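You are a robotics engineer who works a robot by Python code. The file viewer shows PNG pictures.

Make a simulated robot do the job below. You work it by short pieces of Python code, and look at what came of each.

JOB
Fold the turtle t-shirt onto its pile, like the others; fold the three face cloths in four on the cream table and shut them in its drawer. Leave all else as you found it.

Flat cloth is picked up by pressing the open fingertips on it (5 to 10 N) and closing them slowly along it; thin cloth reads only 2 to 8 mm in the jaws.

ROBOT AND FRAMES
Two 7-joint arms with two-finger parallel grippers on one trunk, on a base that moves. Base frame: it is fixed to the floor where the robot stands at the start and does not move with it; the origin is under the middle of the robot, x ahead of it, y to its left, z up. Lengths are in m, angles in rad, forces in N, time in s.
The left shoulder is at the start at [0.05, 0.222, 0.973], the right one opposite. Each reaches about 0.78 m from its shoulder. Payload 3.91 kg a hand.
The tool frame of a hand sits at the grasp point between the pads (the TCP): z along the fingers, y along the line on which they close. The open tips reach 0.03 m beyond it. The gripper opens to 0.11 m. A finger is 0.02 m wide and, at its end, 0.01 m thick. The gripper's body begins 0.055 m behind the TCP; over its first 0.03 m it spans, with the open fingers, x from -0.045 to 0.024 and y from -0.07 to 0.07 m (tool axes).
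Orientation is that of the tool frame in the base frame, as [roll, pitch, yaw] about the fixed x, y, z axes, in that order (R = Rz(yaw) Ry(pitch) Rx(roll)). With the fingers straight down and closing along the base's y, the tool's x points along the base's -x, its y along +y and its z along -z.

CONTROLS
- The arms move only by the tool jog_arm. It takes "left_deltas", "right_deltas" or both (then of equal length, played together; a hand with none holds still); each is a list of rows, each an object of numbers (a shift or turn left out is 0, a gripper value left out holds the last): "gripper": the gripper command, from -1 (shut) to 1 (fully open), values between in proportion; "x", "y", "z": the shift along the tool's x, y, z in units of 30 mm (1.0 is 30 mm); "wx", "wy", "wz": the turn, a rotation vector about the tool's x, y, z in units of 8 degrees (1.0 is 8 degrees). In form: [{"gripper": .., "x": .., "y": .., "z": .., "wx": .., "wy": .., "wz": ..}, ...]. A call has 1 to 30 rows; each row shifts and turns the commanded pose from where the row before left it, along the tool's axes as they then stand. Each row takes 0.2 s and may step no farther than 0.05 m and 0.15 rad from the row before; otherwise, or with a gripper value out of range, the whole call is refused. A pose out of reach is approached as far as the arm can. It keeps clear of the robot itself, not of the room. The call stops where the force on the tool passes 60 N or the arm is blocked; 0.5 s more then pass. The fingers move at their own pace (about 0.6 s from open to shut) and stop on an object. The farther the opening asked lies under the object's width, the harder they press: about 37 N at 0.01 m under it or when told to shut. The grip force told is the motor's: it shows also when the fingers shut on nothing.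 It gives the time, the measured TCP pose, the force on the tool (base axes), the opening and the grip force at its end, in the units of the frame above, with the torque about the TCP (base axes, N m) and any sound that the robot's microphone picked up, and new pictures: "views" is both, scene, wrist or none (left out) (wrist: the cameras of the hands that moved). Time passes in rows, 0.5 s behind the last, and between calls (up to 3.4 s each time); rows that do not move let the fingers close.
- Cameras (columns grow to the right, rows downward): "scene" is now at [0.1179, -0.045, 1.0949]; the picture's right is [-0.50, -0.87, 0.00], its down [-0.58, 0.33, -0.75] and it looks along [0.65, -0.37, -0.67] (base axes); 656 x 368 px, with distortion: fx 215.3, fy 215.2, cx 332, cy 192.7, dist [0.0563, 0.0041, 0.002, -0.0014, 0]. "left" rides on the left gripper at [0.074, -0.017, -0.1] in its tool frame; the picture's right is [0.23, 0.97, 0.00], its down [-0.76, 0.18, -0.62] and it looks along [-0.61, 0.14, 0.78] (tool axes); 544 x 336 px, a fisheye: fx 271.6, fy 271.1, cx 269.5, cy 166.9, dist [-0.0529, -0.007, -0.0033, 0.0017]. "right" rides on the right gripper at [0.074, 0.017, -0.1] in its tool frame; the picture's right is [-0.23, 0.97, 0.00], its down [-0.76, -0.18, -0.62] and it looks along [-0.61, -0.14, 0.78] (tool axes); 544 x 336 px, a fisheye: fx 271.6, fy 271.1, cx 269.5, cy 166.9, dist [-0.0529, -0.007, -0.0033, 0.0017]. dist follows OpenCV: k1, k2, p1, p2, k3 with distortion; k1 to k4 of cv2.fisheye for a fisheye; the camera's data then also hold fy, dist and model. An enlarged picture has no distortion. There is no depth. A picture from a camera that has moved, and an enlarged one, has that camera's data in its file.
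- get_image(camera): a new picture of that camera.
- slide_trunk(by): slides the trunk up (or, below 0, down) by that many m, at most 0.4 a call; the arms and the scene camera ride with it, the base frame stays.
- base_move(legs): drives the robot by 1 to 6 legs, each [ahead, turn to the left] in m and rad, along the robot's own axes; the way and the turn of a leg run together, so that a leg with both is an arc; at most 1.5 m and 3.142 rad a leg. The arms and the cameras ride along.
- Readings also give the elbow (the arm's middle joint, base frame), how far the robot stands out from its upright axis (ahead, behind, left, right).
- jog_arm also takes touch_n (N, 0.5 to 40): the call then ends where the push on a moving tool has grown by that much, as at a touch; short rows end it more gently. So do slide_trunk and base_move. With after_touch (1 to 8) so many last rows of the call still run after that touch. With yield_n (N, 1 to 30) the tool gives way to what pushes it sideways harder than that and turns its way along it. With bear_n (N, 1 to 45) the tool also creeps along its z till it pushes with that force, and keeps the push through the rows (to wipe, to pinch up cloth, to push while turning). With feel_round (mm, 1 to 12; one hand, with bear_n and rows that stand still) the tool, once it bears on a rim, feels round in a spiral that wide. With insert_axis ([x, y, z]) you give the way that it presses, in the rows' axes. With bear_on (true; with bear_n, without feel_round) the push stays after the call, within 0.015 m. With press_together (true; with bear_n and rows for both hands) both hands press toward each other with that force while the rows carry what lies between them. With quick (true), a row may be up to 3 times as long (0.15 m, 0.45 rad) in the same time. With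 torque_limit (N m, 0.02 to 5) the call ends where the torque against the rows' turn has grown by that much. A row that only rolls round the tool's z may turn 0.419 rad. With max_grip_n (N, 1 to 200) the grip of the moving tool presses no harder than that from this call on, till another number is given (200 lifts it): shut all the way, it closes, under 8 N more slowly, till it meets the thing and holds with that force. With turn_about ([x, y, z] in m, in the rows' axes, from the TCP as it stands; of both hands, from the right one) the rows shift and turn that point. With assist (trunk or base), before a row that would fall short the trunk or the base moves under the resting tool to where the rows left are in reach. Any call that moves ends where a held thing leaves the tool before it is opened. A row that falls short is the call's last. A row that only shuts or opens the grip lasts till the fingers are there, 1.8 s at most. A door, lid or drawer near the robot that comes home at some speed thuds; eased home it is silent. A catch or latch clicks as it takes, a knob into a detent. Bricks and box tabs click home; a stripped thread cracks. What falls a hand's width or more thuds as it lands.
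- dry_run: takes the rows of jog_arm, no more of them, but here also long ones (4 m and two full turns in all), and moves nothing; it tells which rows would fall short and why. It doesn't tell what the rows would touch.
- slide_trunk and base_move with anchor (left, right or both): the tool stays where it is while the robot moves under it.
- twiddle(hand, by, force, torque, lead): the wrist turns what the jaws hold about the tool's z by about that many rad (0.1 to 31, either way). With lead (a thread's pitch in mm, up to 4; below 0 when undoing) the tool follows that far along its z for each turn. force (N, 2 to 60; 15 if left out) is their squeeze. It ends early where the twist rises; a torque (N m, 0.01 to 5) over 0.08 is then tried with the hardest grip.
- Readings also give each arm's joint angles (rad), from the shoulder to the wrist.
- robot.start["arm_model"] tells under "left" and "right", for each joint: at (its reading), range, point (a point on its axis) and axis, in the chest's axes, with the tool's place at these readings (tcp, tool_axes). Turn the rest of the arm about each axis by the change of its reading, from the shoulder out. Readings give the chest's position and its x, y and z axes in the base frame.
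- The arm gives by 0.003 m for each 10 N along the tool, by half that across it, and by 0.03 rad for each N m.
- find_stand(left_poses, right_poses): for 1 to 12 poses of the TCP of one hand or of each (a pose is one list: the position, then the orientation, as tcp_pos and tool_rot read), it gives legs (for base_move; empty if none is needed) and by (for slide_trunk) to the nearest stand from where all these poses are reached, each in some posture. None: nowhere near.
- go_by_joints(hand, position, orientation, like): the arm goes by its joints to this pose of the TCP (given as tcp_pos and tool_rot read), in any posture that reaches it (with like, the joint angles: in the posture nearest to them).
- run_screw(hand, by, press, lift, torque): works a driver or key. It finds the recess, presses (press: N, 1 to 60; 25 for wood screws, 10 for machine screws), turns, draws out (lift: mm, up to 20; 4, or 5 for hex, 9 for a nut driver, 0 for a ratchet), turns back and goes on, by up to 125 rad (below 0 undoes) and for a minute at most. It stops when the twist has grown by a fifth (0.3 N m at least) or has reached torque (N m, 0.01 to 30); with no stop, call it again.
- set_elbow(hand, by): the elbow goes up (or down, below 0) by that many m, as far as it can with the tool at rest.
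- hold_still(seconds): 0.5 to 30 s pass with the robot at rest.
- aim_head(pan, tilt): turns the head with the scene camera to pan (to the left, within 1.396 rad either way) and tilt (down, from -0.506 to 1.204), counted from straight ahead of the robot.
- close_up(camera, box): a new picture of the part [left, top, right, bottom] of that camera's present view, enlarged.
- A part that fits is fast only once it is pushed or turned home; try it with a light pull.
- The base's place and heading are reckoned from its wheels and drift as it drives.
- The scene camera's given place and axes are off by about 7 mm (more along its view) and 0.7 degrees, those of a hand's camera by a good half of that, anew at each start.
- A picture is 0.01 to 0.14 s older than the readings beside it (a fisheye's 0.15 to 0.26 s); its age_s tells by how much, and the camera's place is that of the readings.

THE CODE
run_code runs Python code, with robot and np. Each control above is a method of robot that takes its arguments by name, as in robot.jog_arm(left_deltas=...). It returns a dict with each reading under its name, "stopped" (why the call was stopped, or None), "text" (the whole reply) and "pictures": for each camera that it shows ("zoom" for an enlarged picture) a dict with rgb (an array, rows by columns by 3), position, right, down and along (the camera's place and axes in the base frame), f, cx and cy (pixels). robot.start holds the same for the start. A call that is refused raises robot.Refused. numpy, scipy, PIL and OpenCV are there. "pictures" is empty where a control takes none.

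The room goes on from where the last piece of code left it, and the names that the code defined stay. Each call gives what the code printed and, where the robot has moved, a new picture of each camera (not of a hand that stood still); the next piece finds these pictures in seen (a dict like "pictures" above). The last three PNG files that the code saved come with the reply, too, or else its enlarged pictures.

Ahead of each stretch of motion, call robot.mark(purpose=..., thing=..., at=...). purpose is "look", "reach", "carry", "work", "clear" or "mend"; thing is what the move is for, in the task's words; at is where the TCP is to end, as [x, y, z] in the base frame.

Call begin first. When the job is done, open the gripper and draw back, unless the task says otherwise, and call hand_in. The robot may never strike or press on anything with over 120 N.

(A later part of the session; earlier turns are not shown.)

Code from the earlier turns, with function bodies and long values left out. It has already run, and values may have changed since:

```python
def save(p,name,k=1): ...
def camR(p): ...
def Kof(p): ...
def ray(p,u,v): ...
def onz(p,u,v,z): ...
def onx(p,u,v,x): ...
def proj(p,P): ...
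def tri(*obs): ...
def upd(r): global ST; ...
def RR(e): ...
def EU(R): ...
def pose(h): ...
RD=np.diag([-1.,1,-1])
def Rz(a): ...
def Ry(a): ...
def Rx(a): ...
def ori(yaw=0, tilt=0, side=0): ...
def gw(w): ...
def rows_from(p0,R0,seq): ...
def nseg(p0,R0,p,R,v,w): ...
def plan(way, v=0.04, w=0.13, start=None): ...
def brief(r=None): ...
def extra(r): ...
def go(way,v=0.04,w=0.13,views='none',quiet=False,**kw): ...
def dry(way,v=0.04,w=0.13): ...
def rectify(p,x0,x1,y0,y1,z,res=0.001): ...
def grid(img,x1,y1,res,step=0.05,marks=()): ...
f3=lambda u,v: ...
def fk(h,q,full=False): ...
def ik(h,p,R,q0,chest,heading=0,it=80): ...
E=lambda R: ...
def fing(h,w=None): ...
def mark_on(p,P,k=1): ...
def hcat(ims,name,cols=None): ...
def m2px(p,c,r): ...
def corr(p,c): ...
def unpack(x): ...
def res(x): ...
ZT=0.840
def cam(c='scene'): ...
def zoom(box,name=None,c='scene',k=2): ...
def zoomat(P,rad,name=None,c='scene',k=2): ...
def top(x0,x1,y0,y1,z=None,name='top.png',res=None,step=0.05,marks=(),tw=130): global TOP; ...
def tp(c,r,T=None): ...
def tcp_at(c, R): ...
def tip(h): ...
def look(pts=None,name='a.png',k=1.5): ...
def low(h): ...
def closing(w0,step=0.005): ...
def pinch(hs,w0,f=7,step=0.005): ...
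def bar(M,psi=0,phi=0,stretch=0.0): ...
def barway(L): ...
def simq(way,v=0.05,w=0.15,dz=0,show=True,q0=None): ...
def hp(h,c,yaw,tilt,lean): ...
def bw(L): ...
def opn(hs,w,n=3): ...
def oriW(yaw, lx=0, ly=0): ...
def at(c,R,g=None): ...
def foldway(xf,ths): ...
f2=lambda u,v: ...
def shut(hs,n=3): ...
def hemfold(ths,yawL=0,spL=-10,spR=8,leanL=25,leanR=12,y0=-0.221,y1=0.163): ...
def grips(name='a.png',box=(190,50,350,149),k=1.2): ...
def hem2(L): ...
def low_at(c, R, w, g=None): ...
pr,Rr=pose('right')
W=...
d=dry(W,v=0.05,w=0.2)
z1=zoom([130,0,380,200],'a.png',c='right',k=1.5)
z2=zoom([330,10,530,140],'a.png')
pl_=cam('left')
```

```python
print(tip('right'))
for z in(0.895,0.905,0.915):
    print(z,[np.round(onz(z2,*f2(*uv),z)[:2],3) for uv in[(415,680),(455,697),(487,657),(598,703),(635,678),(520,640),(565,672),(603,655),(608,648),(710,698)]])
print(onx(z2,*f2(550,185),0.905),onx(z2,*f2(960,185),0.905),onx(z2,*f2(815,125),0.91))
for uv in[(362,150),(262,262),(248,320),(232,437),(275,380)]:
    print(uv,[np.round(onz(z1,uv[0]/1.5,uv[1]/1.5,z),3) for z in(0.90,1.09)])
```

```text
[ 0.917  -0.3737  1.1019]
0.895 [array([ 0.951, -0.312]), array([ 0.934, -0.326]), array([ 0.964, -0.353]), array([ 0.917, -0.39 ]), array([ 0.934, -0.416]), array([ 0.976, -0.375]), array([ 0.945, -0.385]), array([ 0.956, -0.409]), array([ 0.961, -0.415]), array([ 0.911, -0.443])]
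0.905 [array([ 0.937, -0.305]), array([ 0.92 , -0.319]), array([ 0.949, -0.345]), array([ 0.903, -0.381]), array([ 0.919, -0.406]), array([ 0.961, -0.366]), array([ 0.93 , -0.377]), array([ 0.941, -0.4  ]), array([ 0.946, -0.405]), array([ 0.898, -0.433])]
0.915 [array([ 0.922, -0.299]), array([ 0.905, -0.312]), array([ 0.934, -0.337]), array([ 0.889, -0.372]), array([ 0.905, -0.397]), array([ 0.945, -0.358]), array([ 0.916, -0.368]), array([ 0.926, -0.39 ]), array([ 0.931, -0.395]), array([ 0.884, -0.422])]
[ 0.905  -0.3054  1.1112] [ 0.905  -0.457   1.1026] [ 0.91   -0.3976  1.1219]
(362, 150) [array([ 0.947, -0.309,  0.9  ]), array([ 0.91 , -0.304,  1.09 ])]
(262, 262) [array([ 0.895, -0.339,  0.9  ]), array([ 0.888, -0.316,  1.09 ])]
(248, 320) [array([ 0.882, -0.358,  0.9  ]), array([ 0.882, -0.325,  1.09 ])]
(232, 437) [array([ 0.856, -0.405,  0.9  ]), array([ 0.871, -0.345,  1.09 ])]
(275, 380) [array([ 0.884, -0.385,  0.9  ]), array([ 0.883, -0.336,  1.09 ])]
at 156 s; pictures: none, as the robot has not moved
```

```python
def oriP(lx,ly,yaw=-90,ov=4): return Rz(ov)@Ry(-lx)@Rx(ly)@Rz(yaw)@RD
gl=np.array([0.903,-0.328,1.090])
for lx in(18,30,40):
    Rl=oriP(lx,-66)
    Wl={'left':[at([0.84,-0.10,1.09],oriP(lx*.8,-50,-60),gw(0.06)),at(gl-Rl[:,2]*0.06,Rl),at(gl,Rl),at([0.913,-0.311,1.102],oriP(lx,-56))]}
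    print(lx); d=dry(Wl,v=0.1,w=0.3)
```

```text
18
10 every row is in reach
30
10 every row is in reach
40
11 every row is in reach
at 156 s; pictures: scene
```

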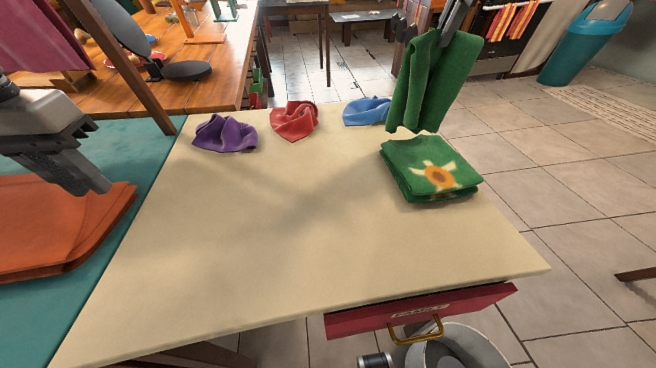

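```python
from scipy.spatial import cKDTree
def boxpts(x,y,z,s=0.006):
    g=[np.linspace(a,b,max(2,int((b-a)/s)+1)) for a,b in(x,y,z)]; P=np.stack(np.meshgrid(*g,indexing='ij'),-1).reshape(-1,3)
    m=np.zeros(len(P),bool)
    for i,(a,b) in enumerate((x,y,z)): m|=np.isclose(P[:,i],a)|np.isclose(P[:,i],b)
    return P[m]
def gpts(h,w=0.02,fingers=True):
    cy=-0.017 if h=='left' else 0.017
    L=[boxpts((-0.045,0.024),(-0.07,0.07),(-0.10,-0.055)),boxpts((0.058,0.105),(cy-0.024,cy+0.024),(-0.135,-0.092)),boxpts((0.03,0.07),(cy-0.012,cy+0.012),(-0.16,-0.11))]
    a=np.linspace(0,2*np.pi,36); L.append(np.array([[0.043*np.cos(t),0.043*np.sin(t),z] for t in a for z in np.linspace(-0.23,-0.10,16)]))
    if fingers: L+=[boxpts((-0.01,0.01),(w/2,w/2+0.012),(-0.055,0.03)),boxpts((-0.01,0.01),(-w/2-0.012,-w/2),(-0.055,0.03))]
    return np.vstack(L)
def clear2(pl,pr,wl=0.02,wr=0.02):
    A=gpts('left',wl)@pl[1].T+pl[0]; B=gpts('right',wr)@pr[1].T+pr[0]
    return round(float(cKDTree(A).query(B)[0].min()),4),round(float(gpts('left',fingers=False).dot(pl[1].T)[:,2].min()+pl[0][2]),3),round(float(gpts('right',fingers=False).dot(pr[1].T)[:,2].min()+pr[0][2]),3)
print(clear2(at(gl,oriP(18,-66)),pose('right'),0.06),clear2(at([0.913,-0.311,1.102],oriP(18,-56)),pose('right')),clear2(at([0.913,-0.311,1.102],oriP(18,-60)),pose('right')))
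u4=Rz(4)@[1,0,0]; v4=Rz(4)@[0,1,0]
def lay2(L,ly=-58,sep=0.063):
    W={'left':[],'right':[]}
    for x,z,lx in L:
        c=np.array([x,-0.374+(x-0.917)*u4[1],z]); W['right'].append(at(c,oriP(lx,0))); W['left'].append(at(c+v4*sep,oriP(lx,ly)))
    return W
Wy=lay2([(0.917,1.10,18),(0.922,1.078,18),(0.83,0.985,30),(0.742,0.902,42)])
for a,b in zip(Wy['left'],Wy['right']): print(clear2(a,b))
Rl=oriP(18,-66)
Wl={'left':[at([0.84,-0.10,1.09],oriP(14,-50,-60),gw(0.06)),at(gl-Rl[:,2]*0.06,Rl),at(gl,Rl)]}
d=dry({'left':Wl['left']+Wy['left'],'right':[pose('right')]*3+Wy['right']},v=0.08,w=0.3)
```

```text
(0.033, 1.033, 1.161) (0.0283, 1.071, 1.161) (0.0354, 1.061, 1.161)
(0.0363, 1.064, 1.159)
(0.0363, 1.042, 1.137)
(0.0363, 0.943, 1.024)
(0.0363, 0.856, 0.918)
15 every row is in reach
at 156 s; pictures: scene
```

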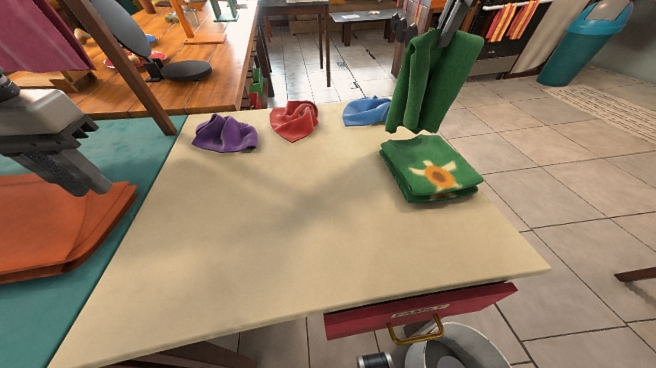

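```python
robot.mark(purpose='reach',thing='folded turtle t-shirt, left corner of the fold',at=[0.9,-0.30,1.10])
r=go({'left':Wl['left'][:2]},v=0.04,w=0.13)
z3=zoomat(gl,0.07,c='left'); mark_on(z3,list(fing('left'))+[gl],1.5).save('a.png'); z4=zoomat([0.9,-0.33,1.05],0.13); mark_on(z4,[gl],2).save('b.png')
```

```text
> left joints allow a turn about the tool's z of: [2.094, -4.014]
  > stops so far: 1
t=160.0 stop=None base=[0.3168, -0.0736, -0.01] trunk=[0.3164, -0.0723, 1.1334]
 left p=[0.886, -0.2472, 1.1249] rot=[2.468, 1.054, 1.031] F=[-1.8, 0.3, 3.8] w=0.0599 gf=0.0 elbow=[0.664, 0.118, 1.094]
 right p=[0.9076, -0.3734, 1.1305] rot=[2.829, 0.026, 1.634] F=[-2.1, -0.4, 0.6] w=0.0070 gf=10.6 elbow=[0.589, -0.466, 1.228]
at 161 s; pictures: scene, left, a.png, b.png
```

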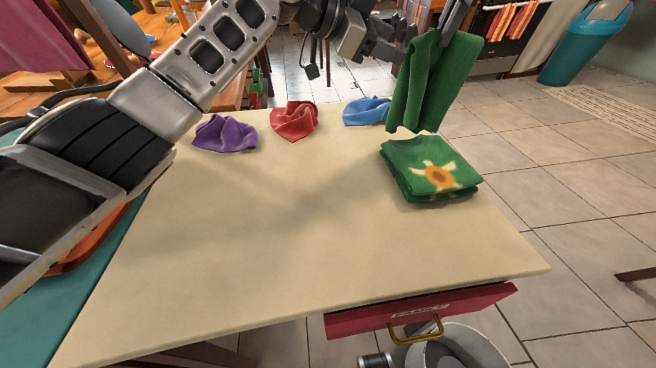

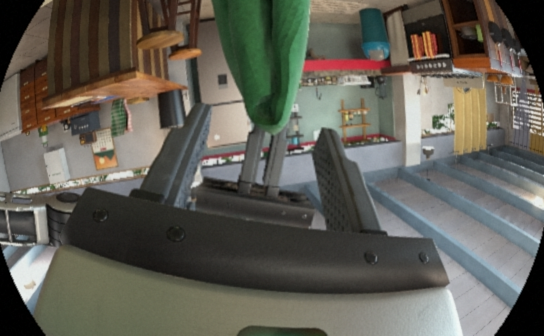

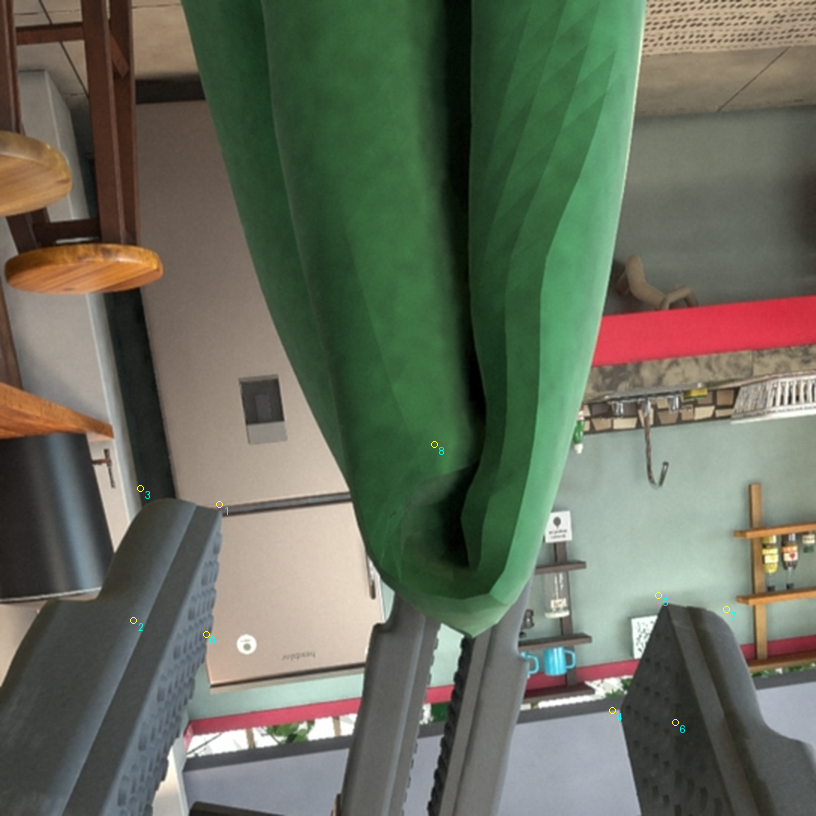

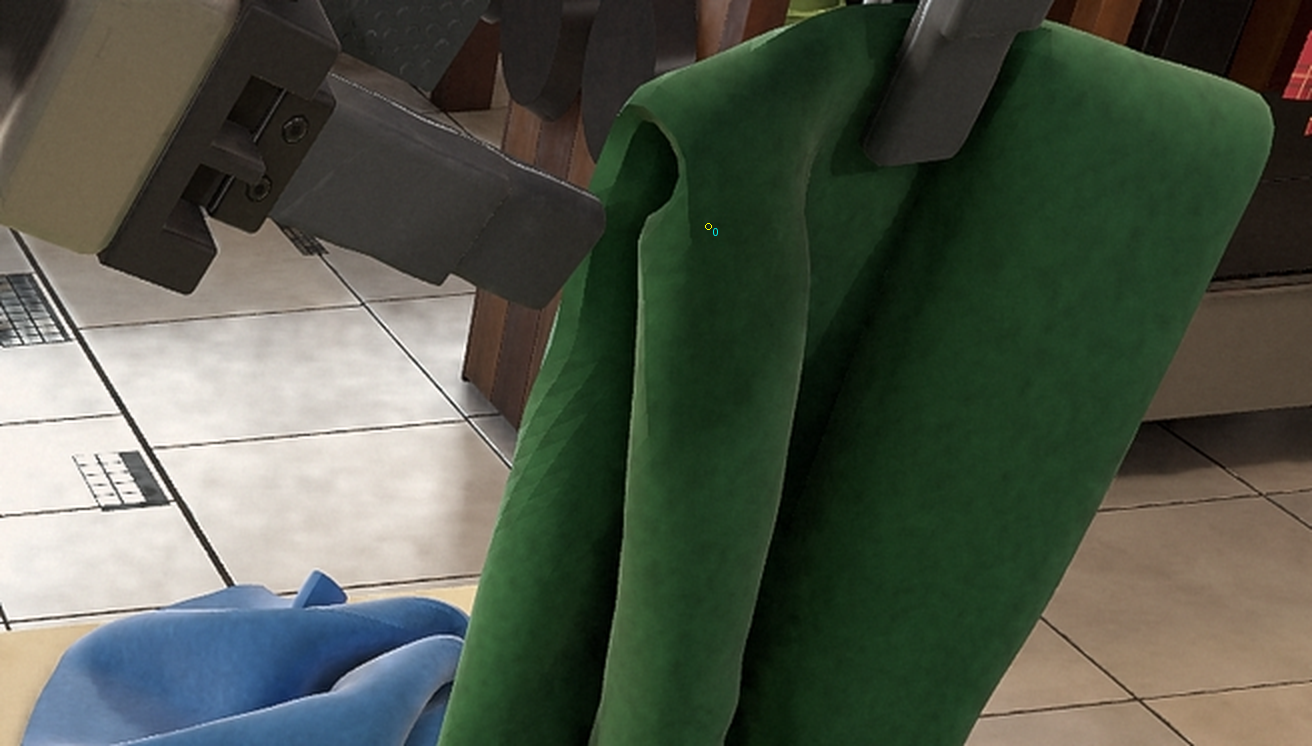

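```python
X,e=tri((z3,475/1.5,632/1.5),(z4,*f2(637,95))); print(X,e)
gl=X+np.array([0.0,-0.021,-0.011]); print(gl)
if abs(gl[0]-0.906)<0.012 and abs(gl[2]-1.1)<0.012:
    r=go({'left':[at(gl,Rl)]},v=0.02,quiet=True)
    r=upd(robot.jog_arm(left_deltas=closing(0.06,0.012))); print(r['left_width'],r['left_grip_force'])
    tr=tip('right'); sep=abs(X[1]-tr[1])
    robot.mark(purpose='carry',thing='folded turtle t-shirt to its pile',at=[0.72,-0.388,0.925])
    r=go({'left':[at(tr+v4*0.061+[0.002,0,0.012],oriP(18,-56))]},v=0.008,w=0.05)
    z2=zoom([330,10,530,140],'a.png'); z1=zoom([130,0,380,200],'b.png',c='right',k=1.5)
```

```text
[ 0.9017 -0.3033  1.1187] [0.0027, 0.0027]
[ 0.9017 -0.3243  1.1077]
  > left joints allow a turn about the tool's z of: [1.92, -4.014]
  > stops so far: 1
0.0073 11.1
  > left joints allow a turn about the tool's z of: [1.92, -4.014]
  > stops so far: 1
t=170.4 stop=None base=[0.3168, -0.0736, -0.01] trunk=[0.3164, -0.0725, 1.1334]
 left p=[0.9066, -0.2901, 1.1305] rot=[2.608, 0.909, 1.199] F=[-2.0, -4.3, 1.4] w=0.0073 gf=10.8 elbow=[0.646, 0.04, 1.154]
 right p=[0.9078, -0.3716, 1.1309] rot=[2.827, 0.021, 1.637] F=[-2.3, 4.7, 0.7] w=0.0070 gf=11.2 elbow=[0.589, -0.466, 1.228]
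at 171 s; pictures: scene, left, a.png, b.png
```

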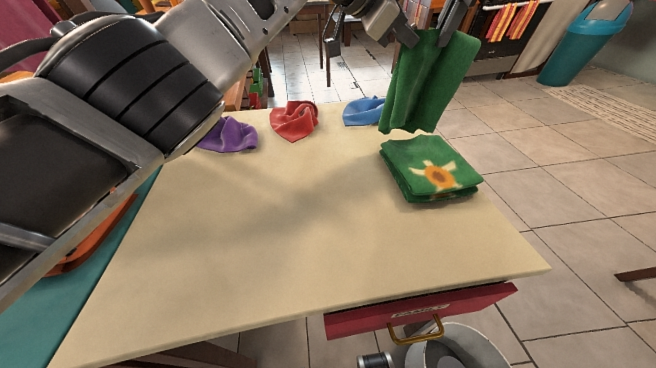

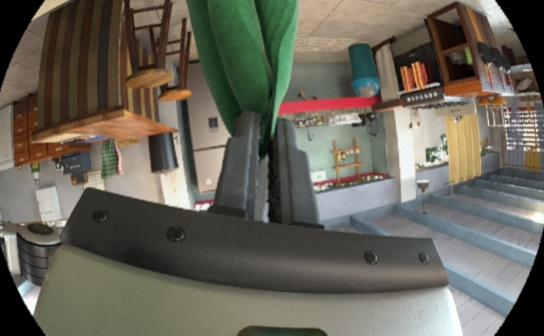

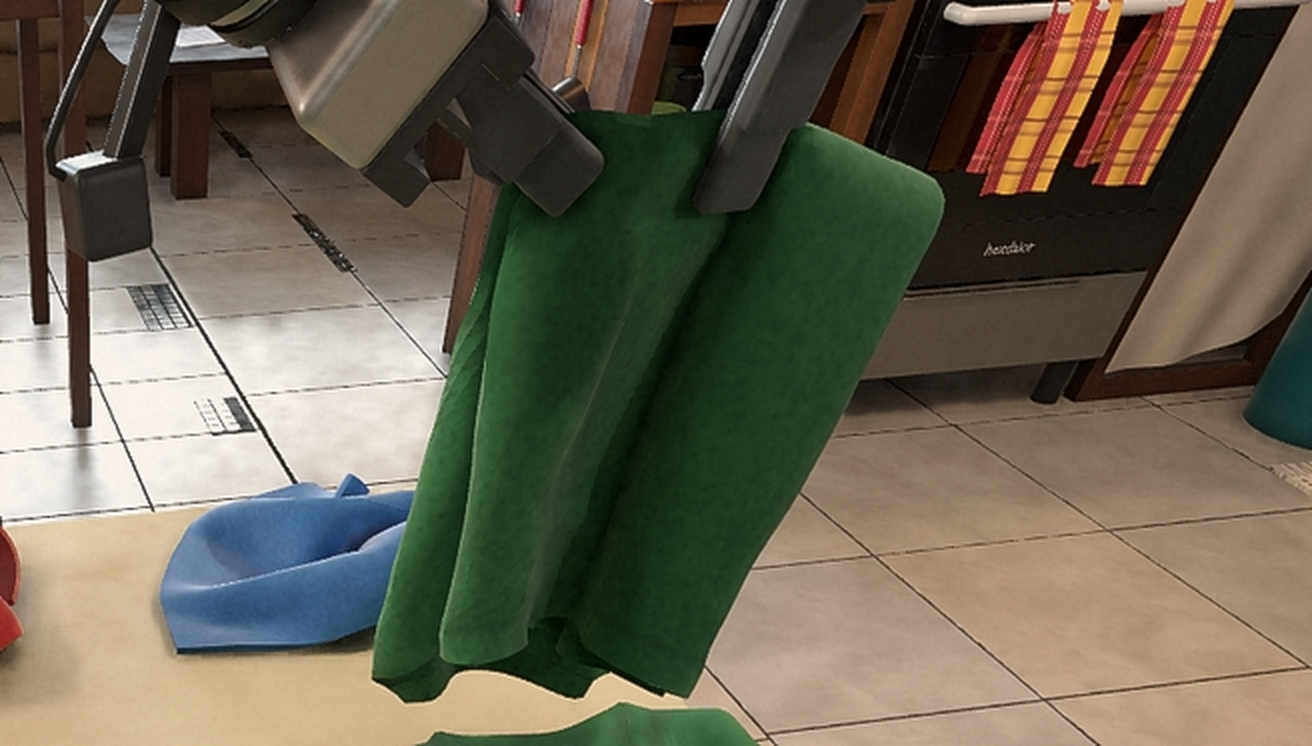

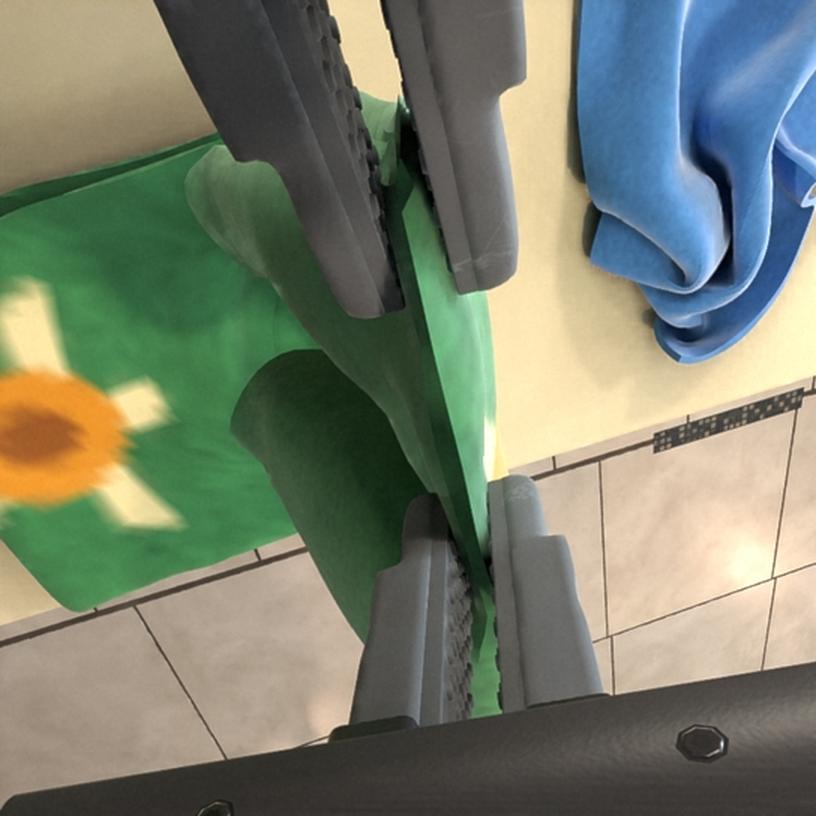

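```python
def lay2(L,ly=-56,sep=0.058):
    W={'left':[],'right':[]}
    for x,y,z,lx,dz in L:
        c=np.array([x,y,z]); W['right'].append(at(c,oriP(lx,0))); W['left'].append(at(c+v4*sep+dz*np.array([-np.sin(np.radians(lx)),0,np.cos(np.radians(lx))])+[0.004,0,0],oriP(lx,ly)))
    return W
Wy=lay2([(0.922,-0.380,1.085,18,0.012),(0.83,-0.384,0.992,28,0.012),(0.775,-0.387,0.938,35,0.011),(0.742,-0.389,0.908,38,0.010)])
print([clear2(a,b) for a,b in zip(Wy['left'],Wy['right'])])
d=dry(Wy,v=0.03)
if 'every row' in d['text']:
    r=go(Wy,v=0.02,w=0.08); zoomat([0.83,-0.38,0.89],0.15,'a.png'); z1=zoom([100,0,400,200],'b.png',c='right',k=1.5); z1=zoom([150,0,480,200],'c.png',c='left',k=1.5)
```

```text
[(0.0212, 1.066, 1.144), (0.0218, 0.967, 1.034), (0.0229, 0.908, 0.967), (0.0238, 0.876, 0.932)]
11 every row is in reach
  > left joints allow a turn about the tool's z of: [3.491, -1.571]
  > right joints allow a turn about the tool's z of: [3.491, -2.269]
  > stops so far: 1
t=174.9 stop=None base=[0.3168, -0.0736, -0.01] trunk=[0.3166, -0.0725, 1.1333]
 left p=[0.7249, -0.3085, 0.9295] rot=[2.194, 0.712, 0.909] F=[-1.0, -3.7, 3.5] w=0.0073 gf=10.6 elbow=[0.625, 0.129, 0.98]
 right p=[0.7246, -0.391, 0.9316] rot=[2.477, -0.002, 1.646] F=[-0.6, 2.1, 0.8] w=0.0070 gf=10.2 elbow=[0.397, -0.592, 1.13]
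at 175 s; pictures: scene, right, left, a.png, b.png, c.png
```

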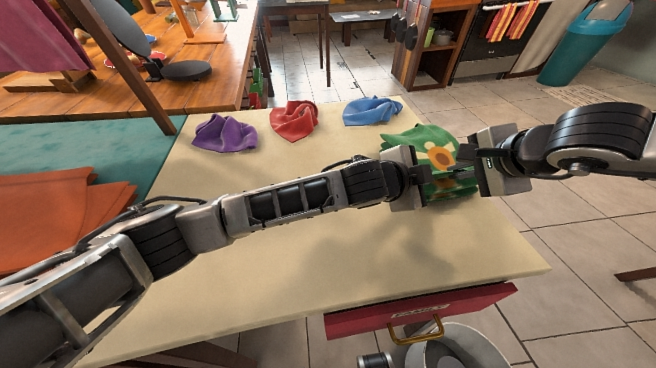

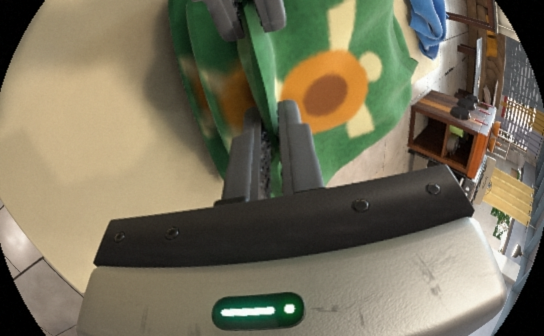

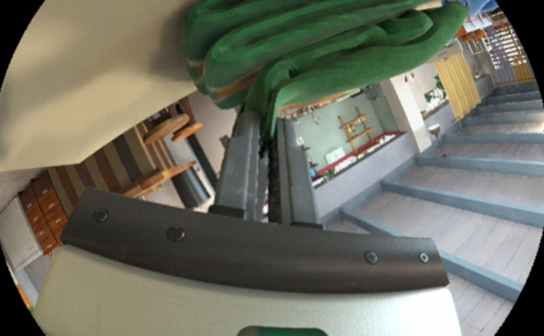

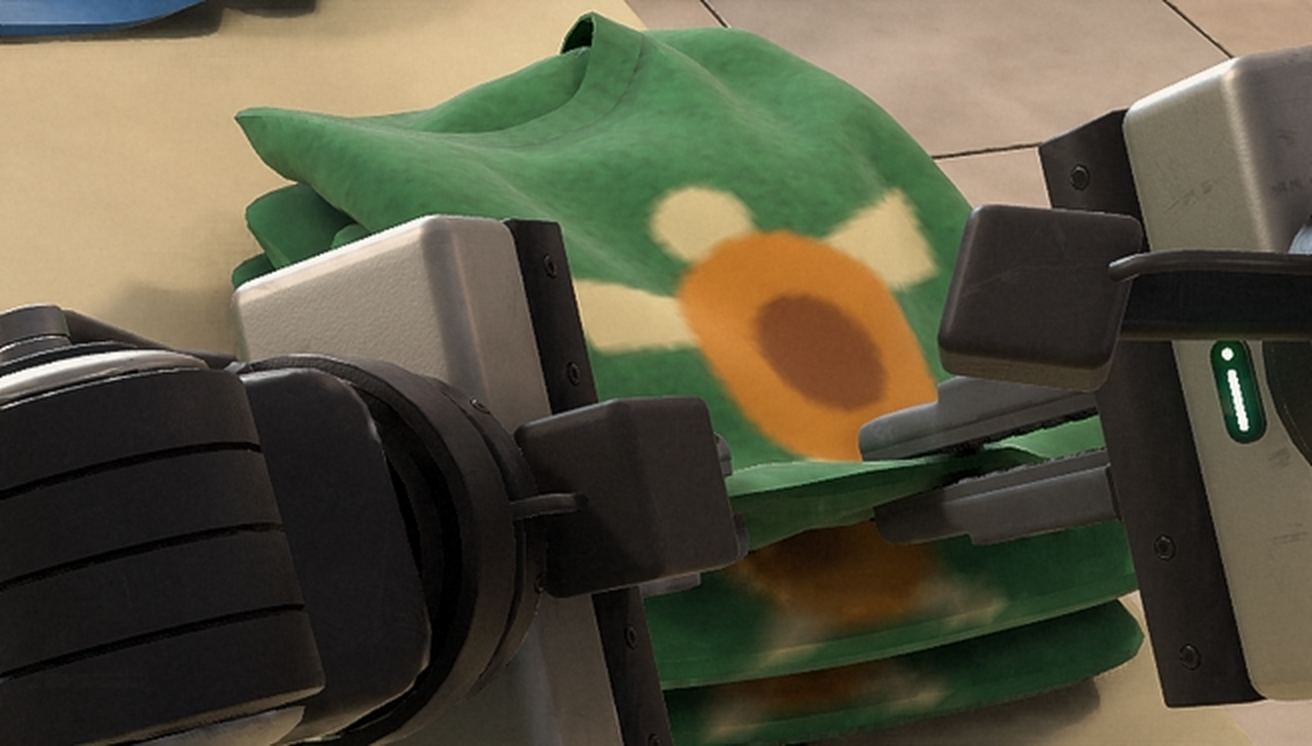

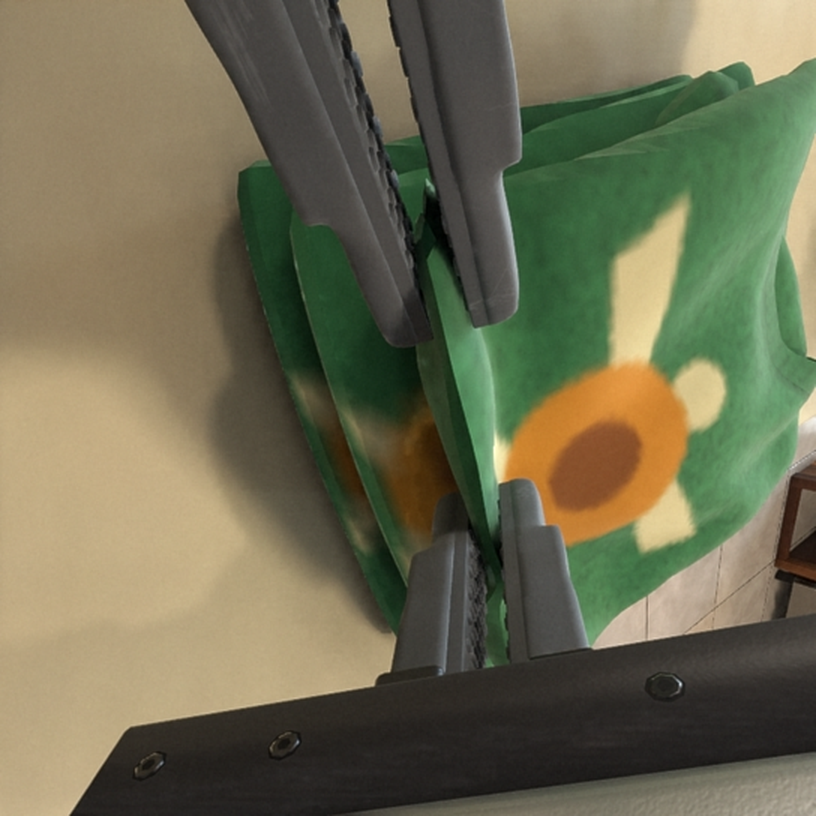

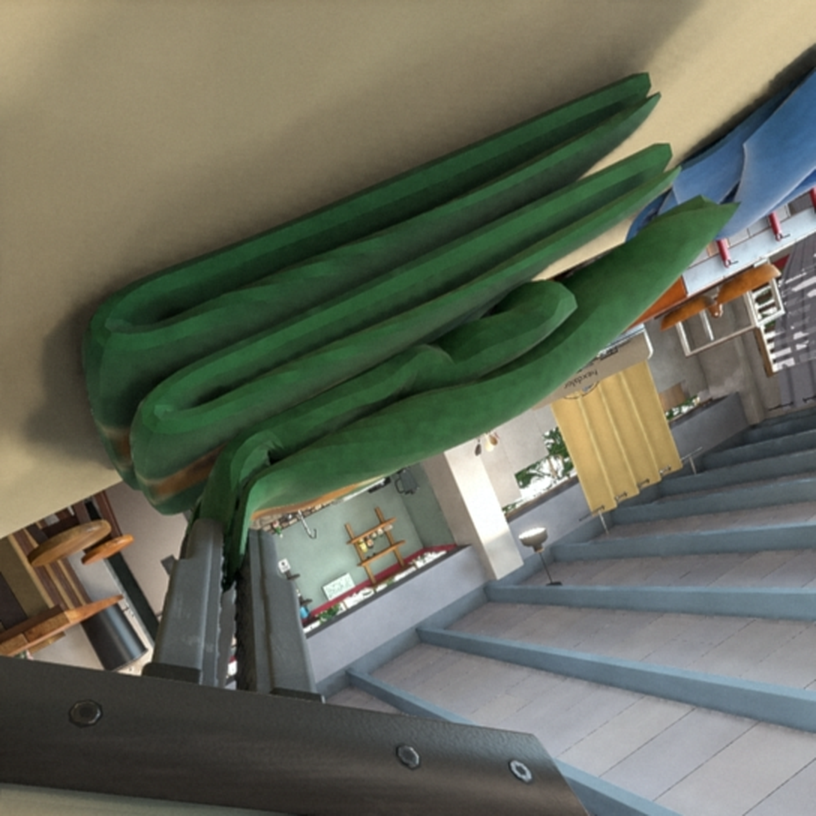

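```python
za=zoomat([0.83,-0.38,0.89],0.15); zb=zoom([100,0,400,200],c='right'); zc=zoom([150,0,480,200],c='left')
g=lambda u,v:(u/1.5,v/1.5)
print('shoulderL',tri((za,*f2(238,115)),(zc,*g(738,207))))
print('neckR',tri((za,*f2(595,15)),(zb,*g(815,362))))
print('turtle',tri((za,*f2(820,350)),(zb,*g(597,465))))
print('head',tri((za,*f2(702,222)),(zb,*g(700,395))))
print('flipR',tri((za,*f2(935,275)),(zb,*g(645,550))))
print('hemL',tri((za,*f2(335,235)),(zb,*g(715,72))))
print('pile farL',tri((za,*f2(248,208)),(zc,*g(678,172))))
for uv in[(745,30),(870,100),(970,205)]: print([onz(za,*f2(*uv),z) for z in(0.89,0.905,0.92)])
zd=zoom([260,0,470,190],'a.png',c='right',k=1.7)
```

```text
shoulderL (array([ 0.9374, -0.2931,  0.8938]), [0.0017, 0.0017])
neckR (array([ 0.9508, -0.4035,  0.9039]), [0.0032, 0.0032])
turtle (array([ 0.7894, -0.3919,  0.9085]), [0.0016, 0.0016])
head (array([ 0.8424, -0.3851,  0.9105]), [0.0011, 0.0011])
flipR (array([ 0.8238, -0.4454,  0.9001]), [0.0001, 0.0001])
hemL (array([ 0.8701, -0.297 ,  0.8939]), [0.0043, 0.0043])
pile farL (array([ 0.9148, -0.2919,  0.8766]), [0.002, 0.002])
[array([ 0.9601, -0.4633,  0.89  ]), array([ 0.9377, -0.4469,  0.905 ]), array([ 0.9154, -0.4305,  0.92  ])]
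[array([ 0.917 , -0.4817,  0.89  ]), array([ 0.8965, -0.4645,  0.905 ]), array([ 0.876 , -0.4473,  0.92  ])]
[array([ 0.8631, -0.4826,  0.89  ]), array([ 0.8449, -0.4654,  0.905 ]), array([ 0.8267, -0.4482,  0.92  ])]
at 175 s; pictures: a.png
```

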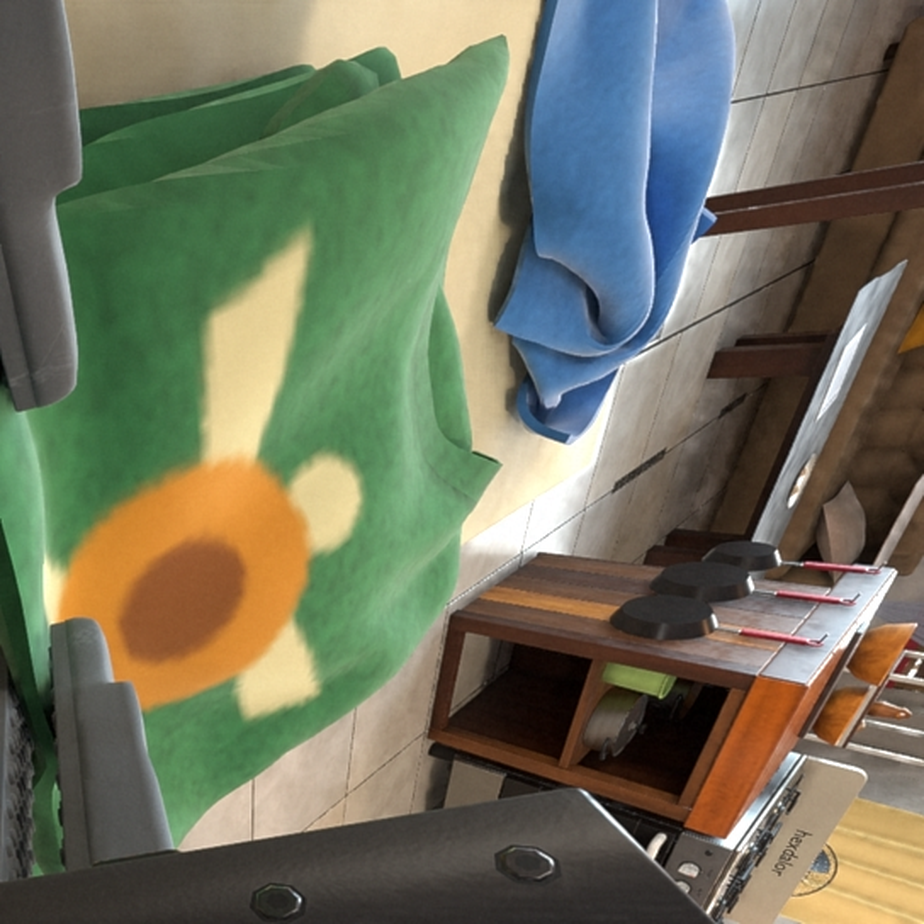

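```python
Wy=lay2([(0.729,-0.390,0.901,40,0.008)],sep=0.057)
print([clear2(a,b,0.025,0.025) for a,b in zip(Wy['left'],Wy['right'])])
r=go(Wy,v=0.006,w=0.05)
robot.mark(purpose='clear',thing='folded turtle t-shirt on its pile',at=[0.66,-0.42,0.99])
r=opn(['left','right'],0.024,3)
pl,Rl=pose('left'); pr,Rr=pose('right')
W={'left':[(pl+[-0.022,0.028,0.012],Rl),(pl+[-0.03,0.07,0.04],Rl),at([0.74,-0.05,1.0],oriP(20,-25,-50))],'right':[(pr+[-0.03,-0.002,0.012],Rr),(pr+[-0.045,-0.01,0.04],Rr),at([0.70,-0.50,1.02],oriP(25,0,-60))]}
d=dry(W)
if 'every row' in d['text']:
    r=go(W,v=[0.012,0.025,0.04]); top(0.66,1.0,-0.53,-0.24,z=0.895,step=0.02); zoomat([0.83,-0.38,0.88],0.14,'a.png')
```

```text
[(0.0249, 0.866, 0.921)]
  > left joints allow a turn about the tool's z of: [3.316, -1.396]
  > right joints allow a turn about the tool's z of: [3.491, -2.443]
  > stops so far: 1
t=176.1 stop=None base=[0.3168, -0.0736, -0.01] trunk=[0.3165, -0.0724, 1.1332]
 left p=[0.7115, -0.3082, 0.9207] rot=[2.154, 0.689, 0.874] F=[-1.7, -3.4, 6.1] w=0.0073 gf=10.7 elbow=[0.618, 0.131, 0.969]
 right p=[0.7095, -0.3909, 0.9244] rot=[2.442, 0.002, 1.635] F=[-1.9, 3.5, 1.5] w=0.0070 gf=11.2 elbow=[0.382, -0.593, 1.128]
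12 right hand would fall short: row 3 (row 3: joint 4 at its end (1 is at the shoulder); short by 0.014 m and 0.0 rad; another posture of the arm reaches the last pose; with assist the robot looks for a place from which the rows are in reach)
at 183 s; pictures: scene, right, left
```

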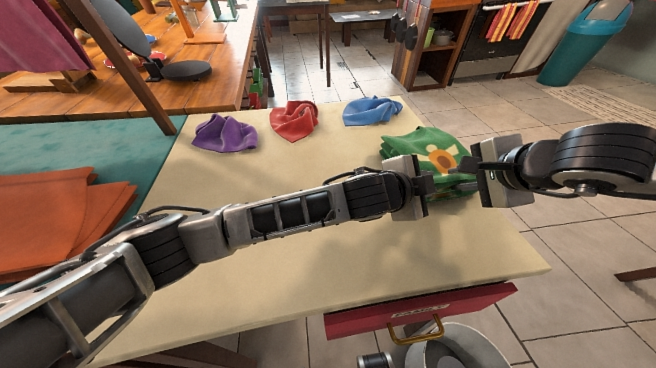

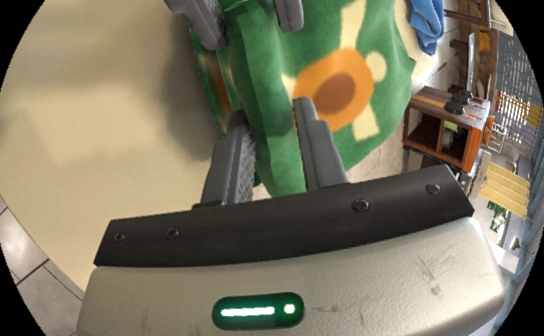

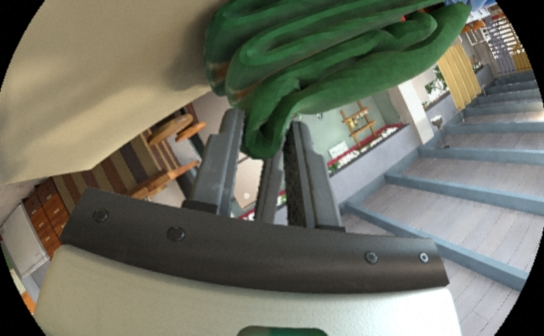

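```python
tr=tip('right')
W={'left':[(pl+[-0.022,0.028,0.010],Rl),(pl+[-0.03,0.07,0.04],Rl),at([0.74,-0.05,1.0],oriP(20,-25,-50))],'right':[at(tr+[-0.035,-0.002,0.008],oriP(34,0)),at(tr+[-0.05,-0.02,0.04],oriP(22,0)),at([0.70,-0.50,1.02],oriP(15,0,-60))]}
d=dry(W)
if 'every row' in d['text']:
    r=go(W,v=[0.012,0.025,0.04]); top(0.66,1.0,-0.53,-0.24,z=0.895,step=0.02); zoomat([0.83,-0.38,0.88],0.14,'a.png')
```

```text
12 every row is in reach
  > left joints allow a turn about the tool's z of: [3.491, -2.618]
  > right joints allow a turn about the tool's z of: [4.712, -1.222]
  > stops so far: 1
t=186.2 stop=None base=[0.3168, -0.0735, -0.01] trunk=[0.3165, -0.0724, 1.1324]
 left p=[0.7273, -0.0354, 1.0257] rot=[3.135, 0.548, 2.264] F=[0.4, 0.6, 2.3] w=0.0243 gf=0.0 elbow=[0.619, 0.281, 1.035]
 right p=[0.6907, -0.5024, 1.0489] rot=[2.92, 0.134, 2.152] F=[-3.1, 0.4, 1.4] w=0.0240 gf=0.0 elbow=[0.383, -0.593, 1.141]
top: x=1.0000-row*0.000340, y=-0.2400-col*0.000340
at 186 s; pictures: scene, right, left, top.png, a.png
```

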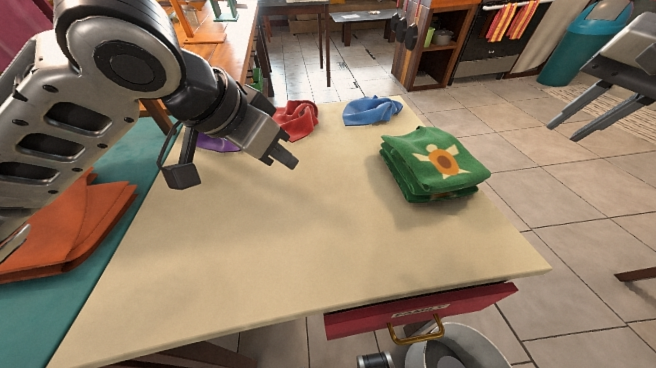

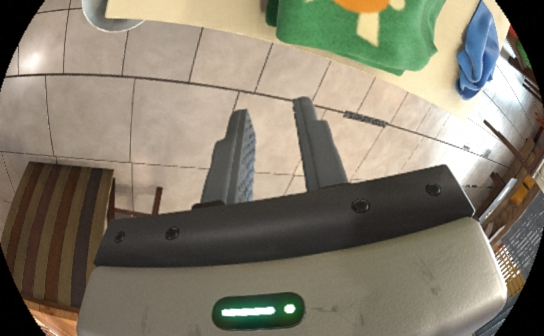

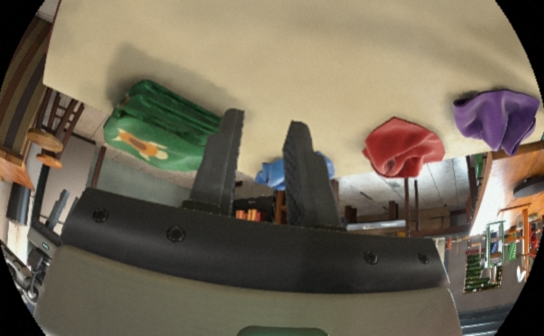

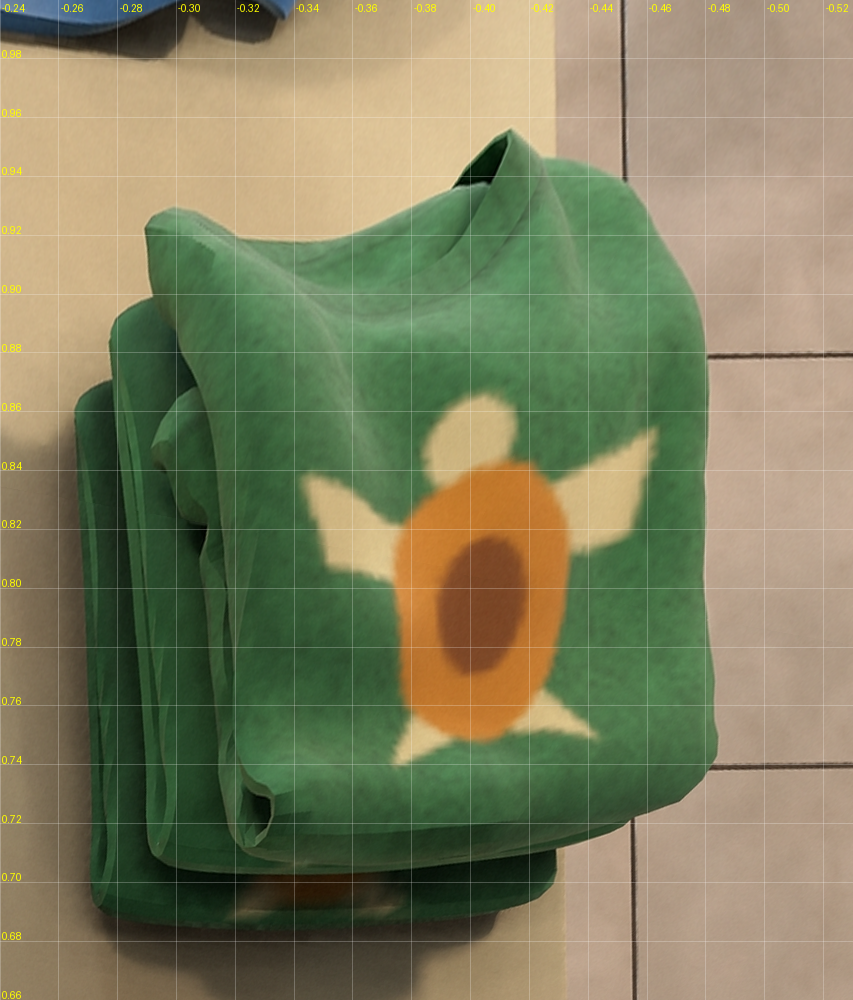

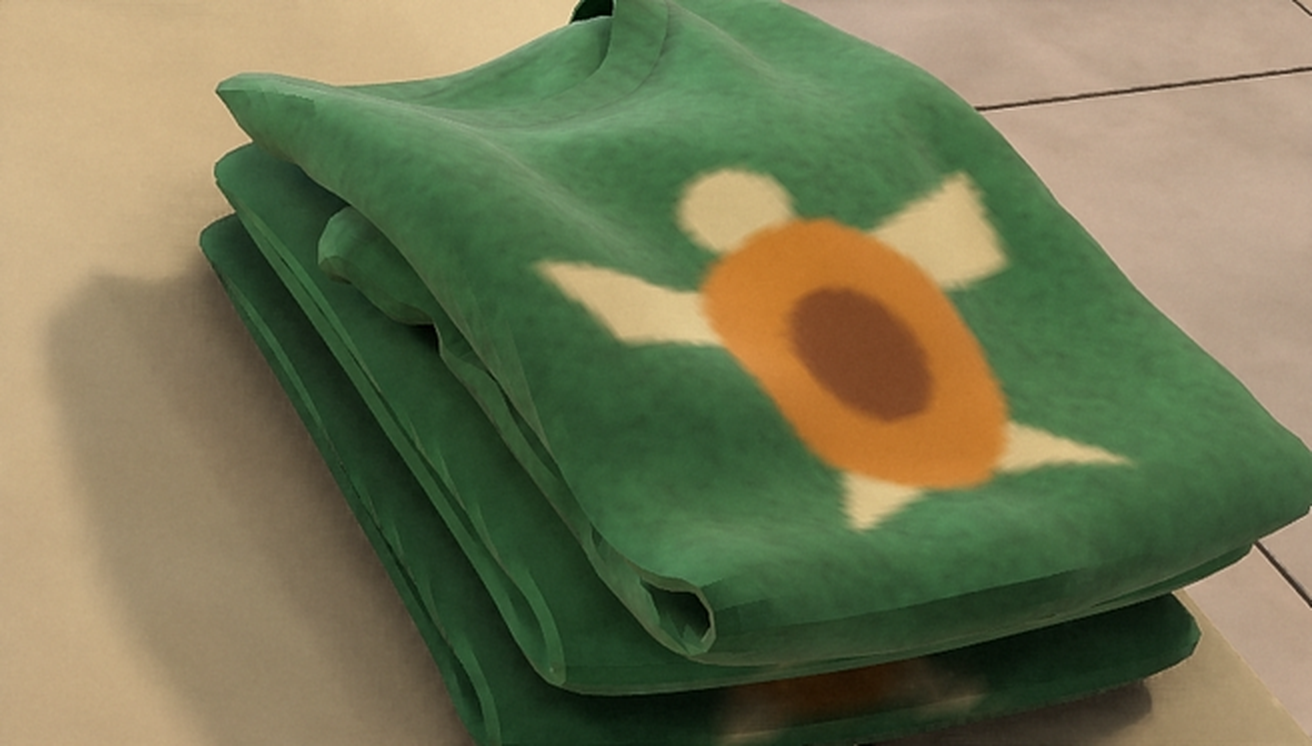

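```python
z1=zoom([90,60,240,190],c='left'); z2=zoom([255,0,465,110],c='right')
hcat([mark_on(z1,[[0,0,0]],1.4),mark_on(z2,[[0,0,0]],1.4)],'a.png')
z3=zoom([350,90,450,190],c='left'); z4=zoom([444,70,544,170],c='left')
hcat([mark_on(z3,[[0,0,0]],1.4),mark_on(z4,[[0,0,0]],1.4)],'b.png')
```

```text
at 186 s; pictures: a.png, b.png
```

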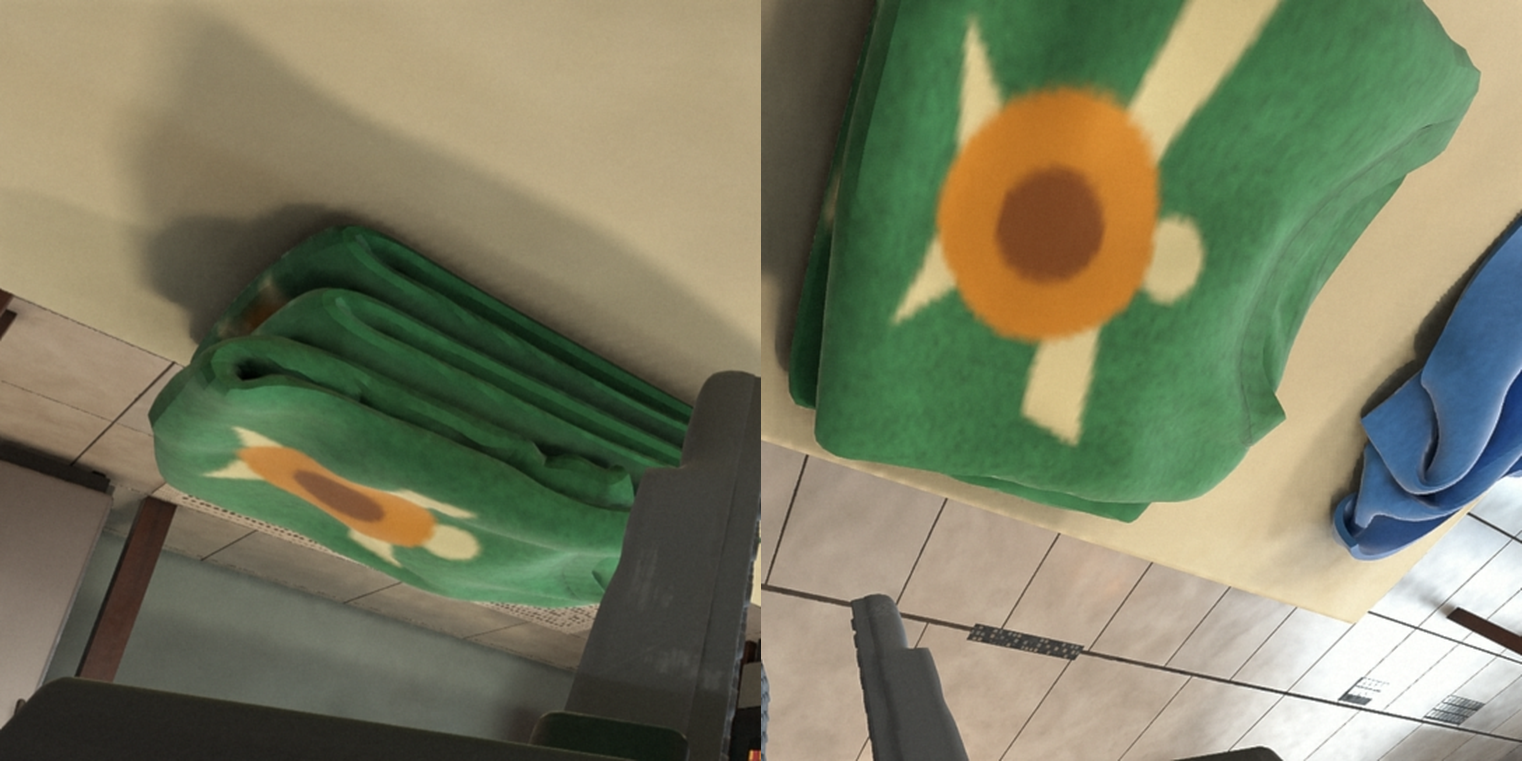

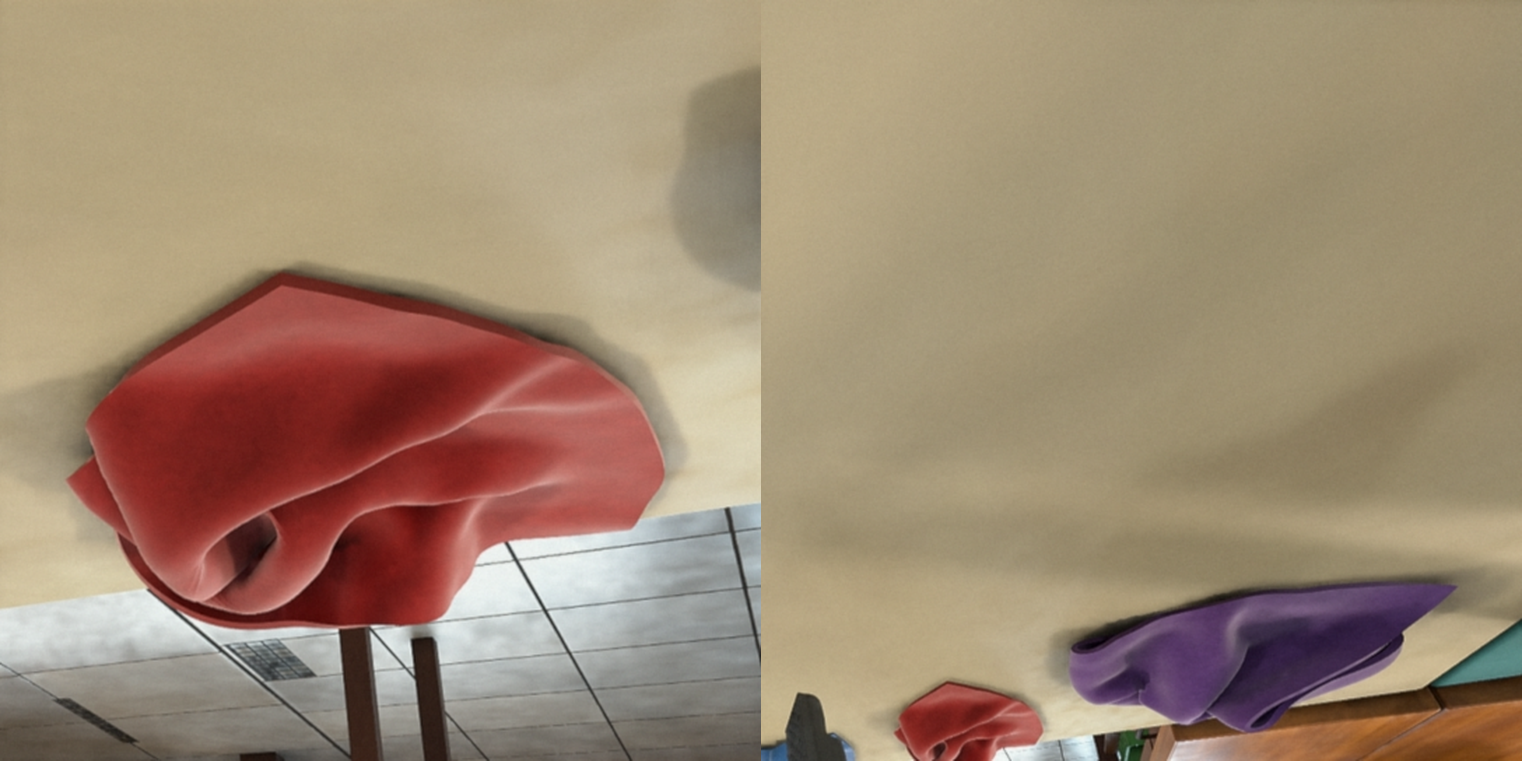

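```python
zs=zoomat([1.09,-0.05,0.86],0.13,'a.png'); 
print(onz(z3,283/1.4,285/1.4,ZT+0.004),onz(z3,283/1.4,271/1.4,ZT))
for uv in[(400,305),(555,350),(640,420),(665,480),(635,527),(200,335),(120,385)]: print(uv,onz(z3,uv[0]/1.4,uv[1]/1.4,ZT+0.004))
top(0.95,1.3,-0.5,0.32,z=ZT+0.004,step=0.05)
```

```text
[ 1.012  -0.0319  0.844 ] [ 1.0114 -0.0315  0.84  ]
(400, 305) [ 1.0369 -0.0081  0.844 ]
(555, 350) [1.0815 0.0229 0.844 ]
(640, 420) [1.1387 0.0387 0.844 ]
(665, 480) [1.1895 0.0421 0.844 ]
(635, 527) [1.2291 0.0314 0.844 ]
(200, 335) [ 1.0286 -0.0584  0.844 ]
(120, 385) [ 1.0481 -0.0882  0.844 ]
top: x=1.3000-row*0.000631, y=0.3200-col*0.000631
at 186 s; pictures: a.png, top.png
```

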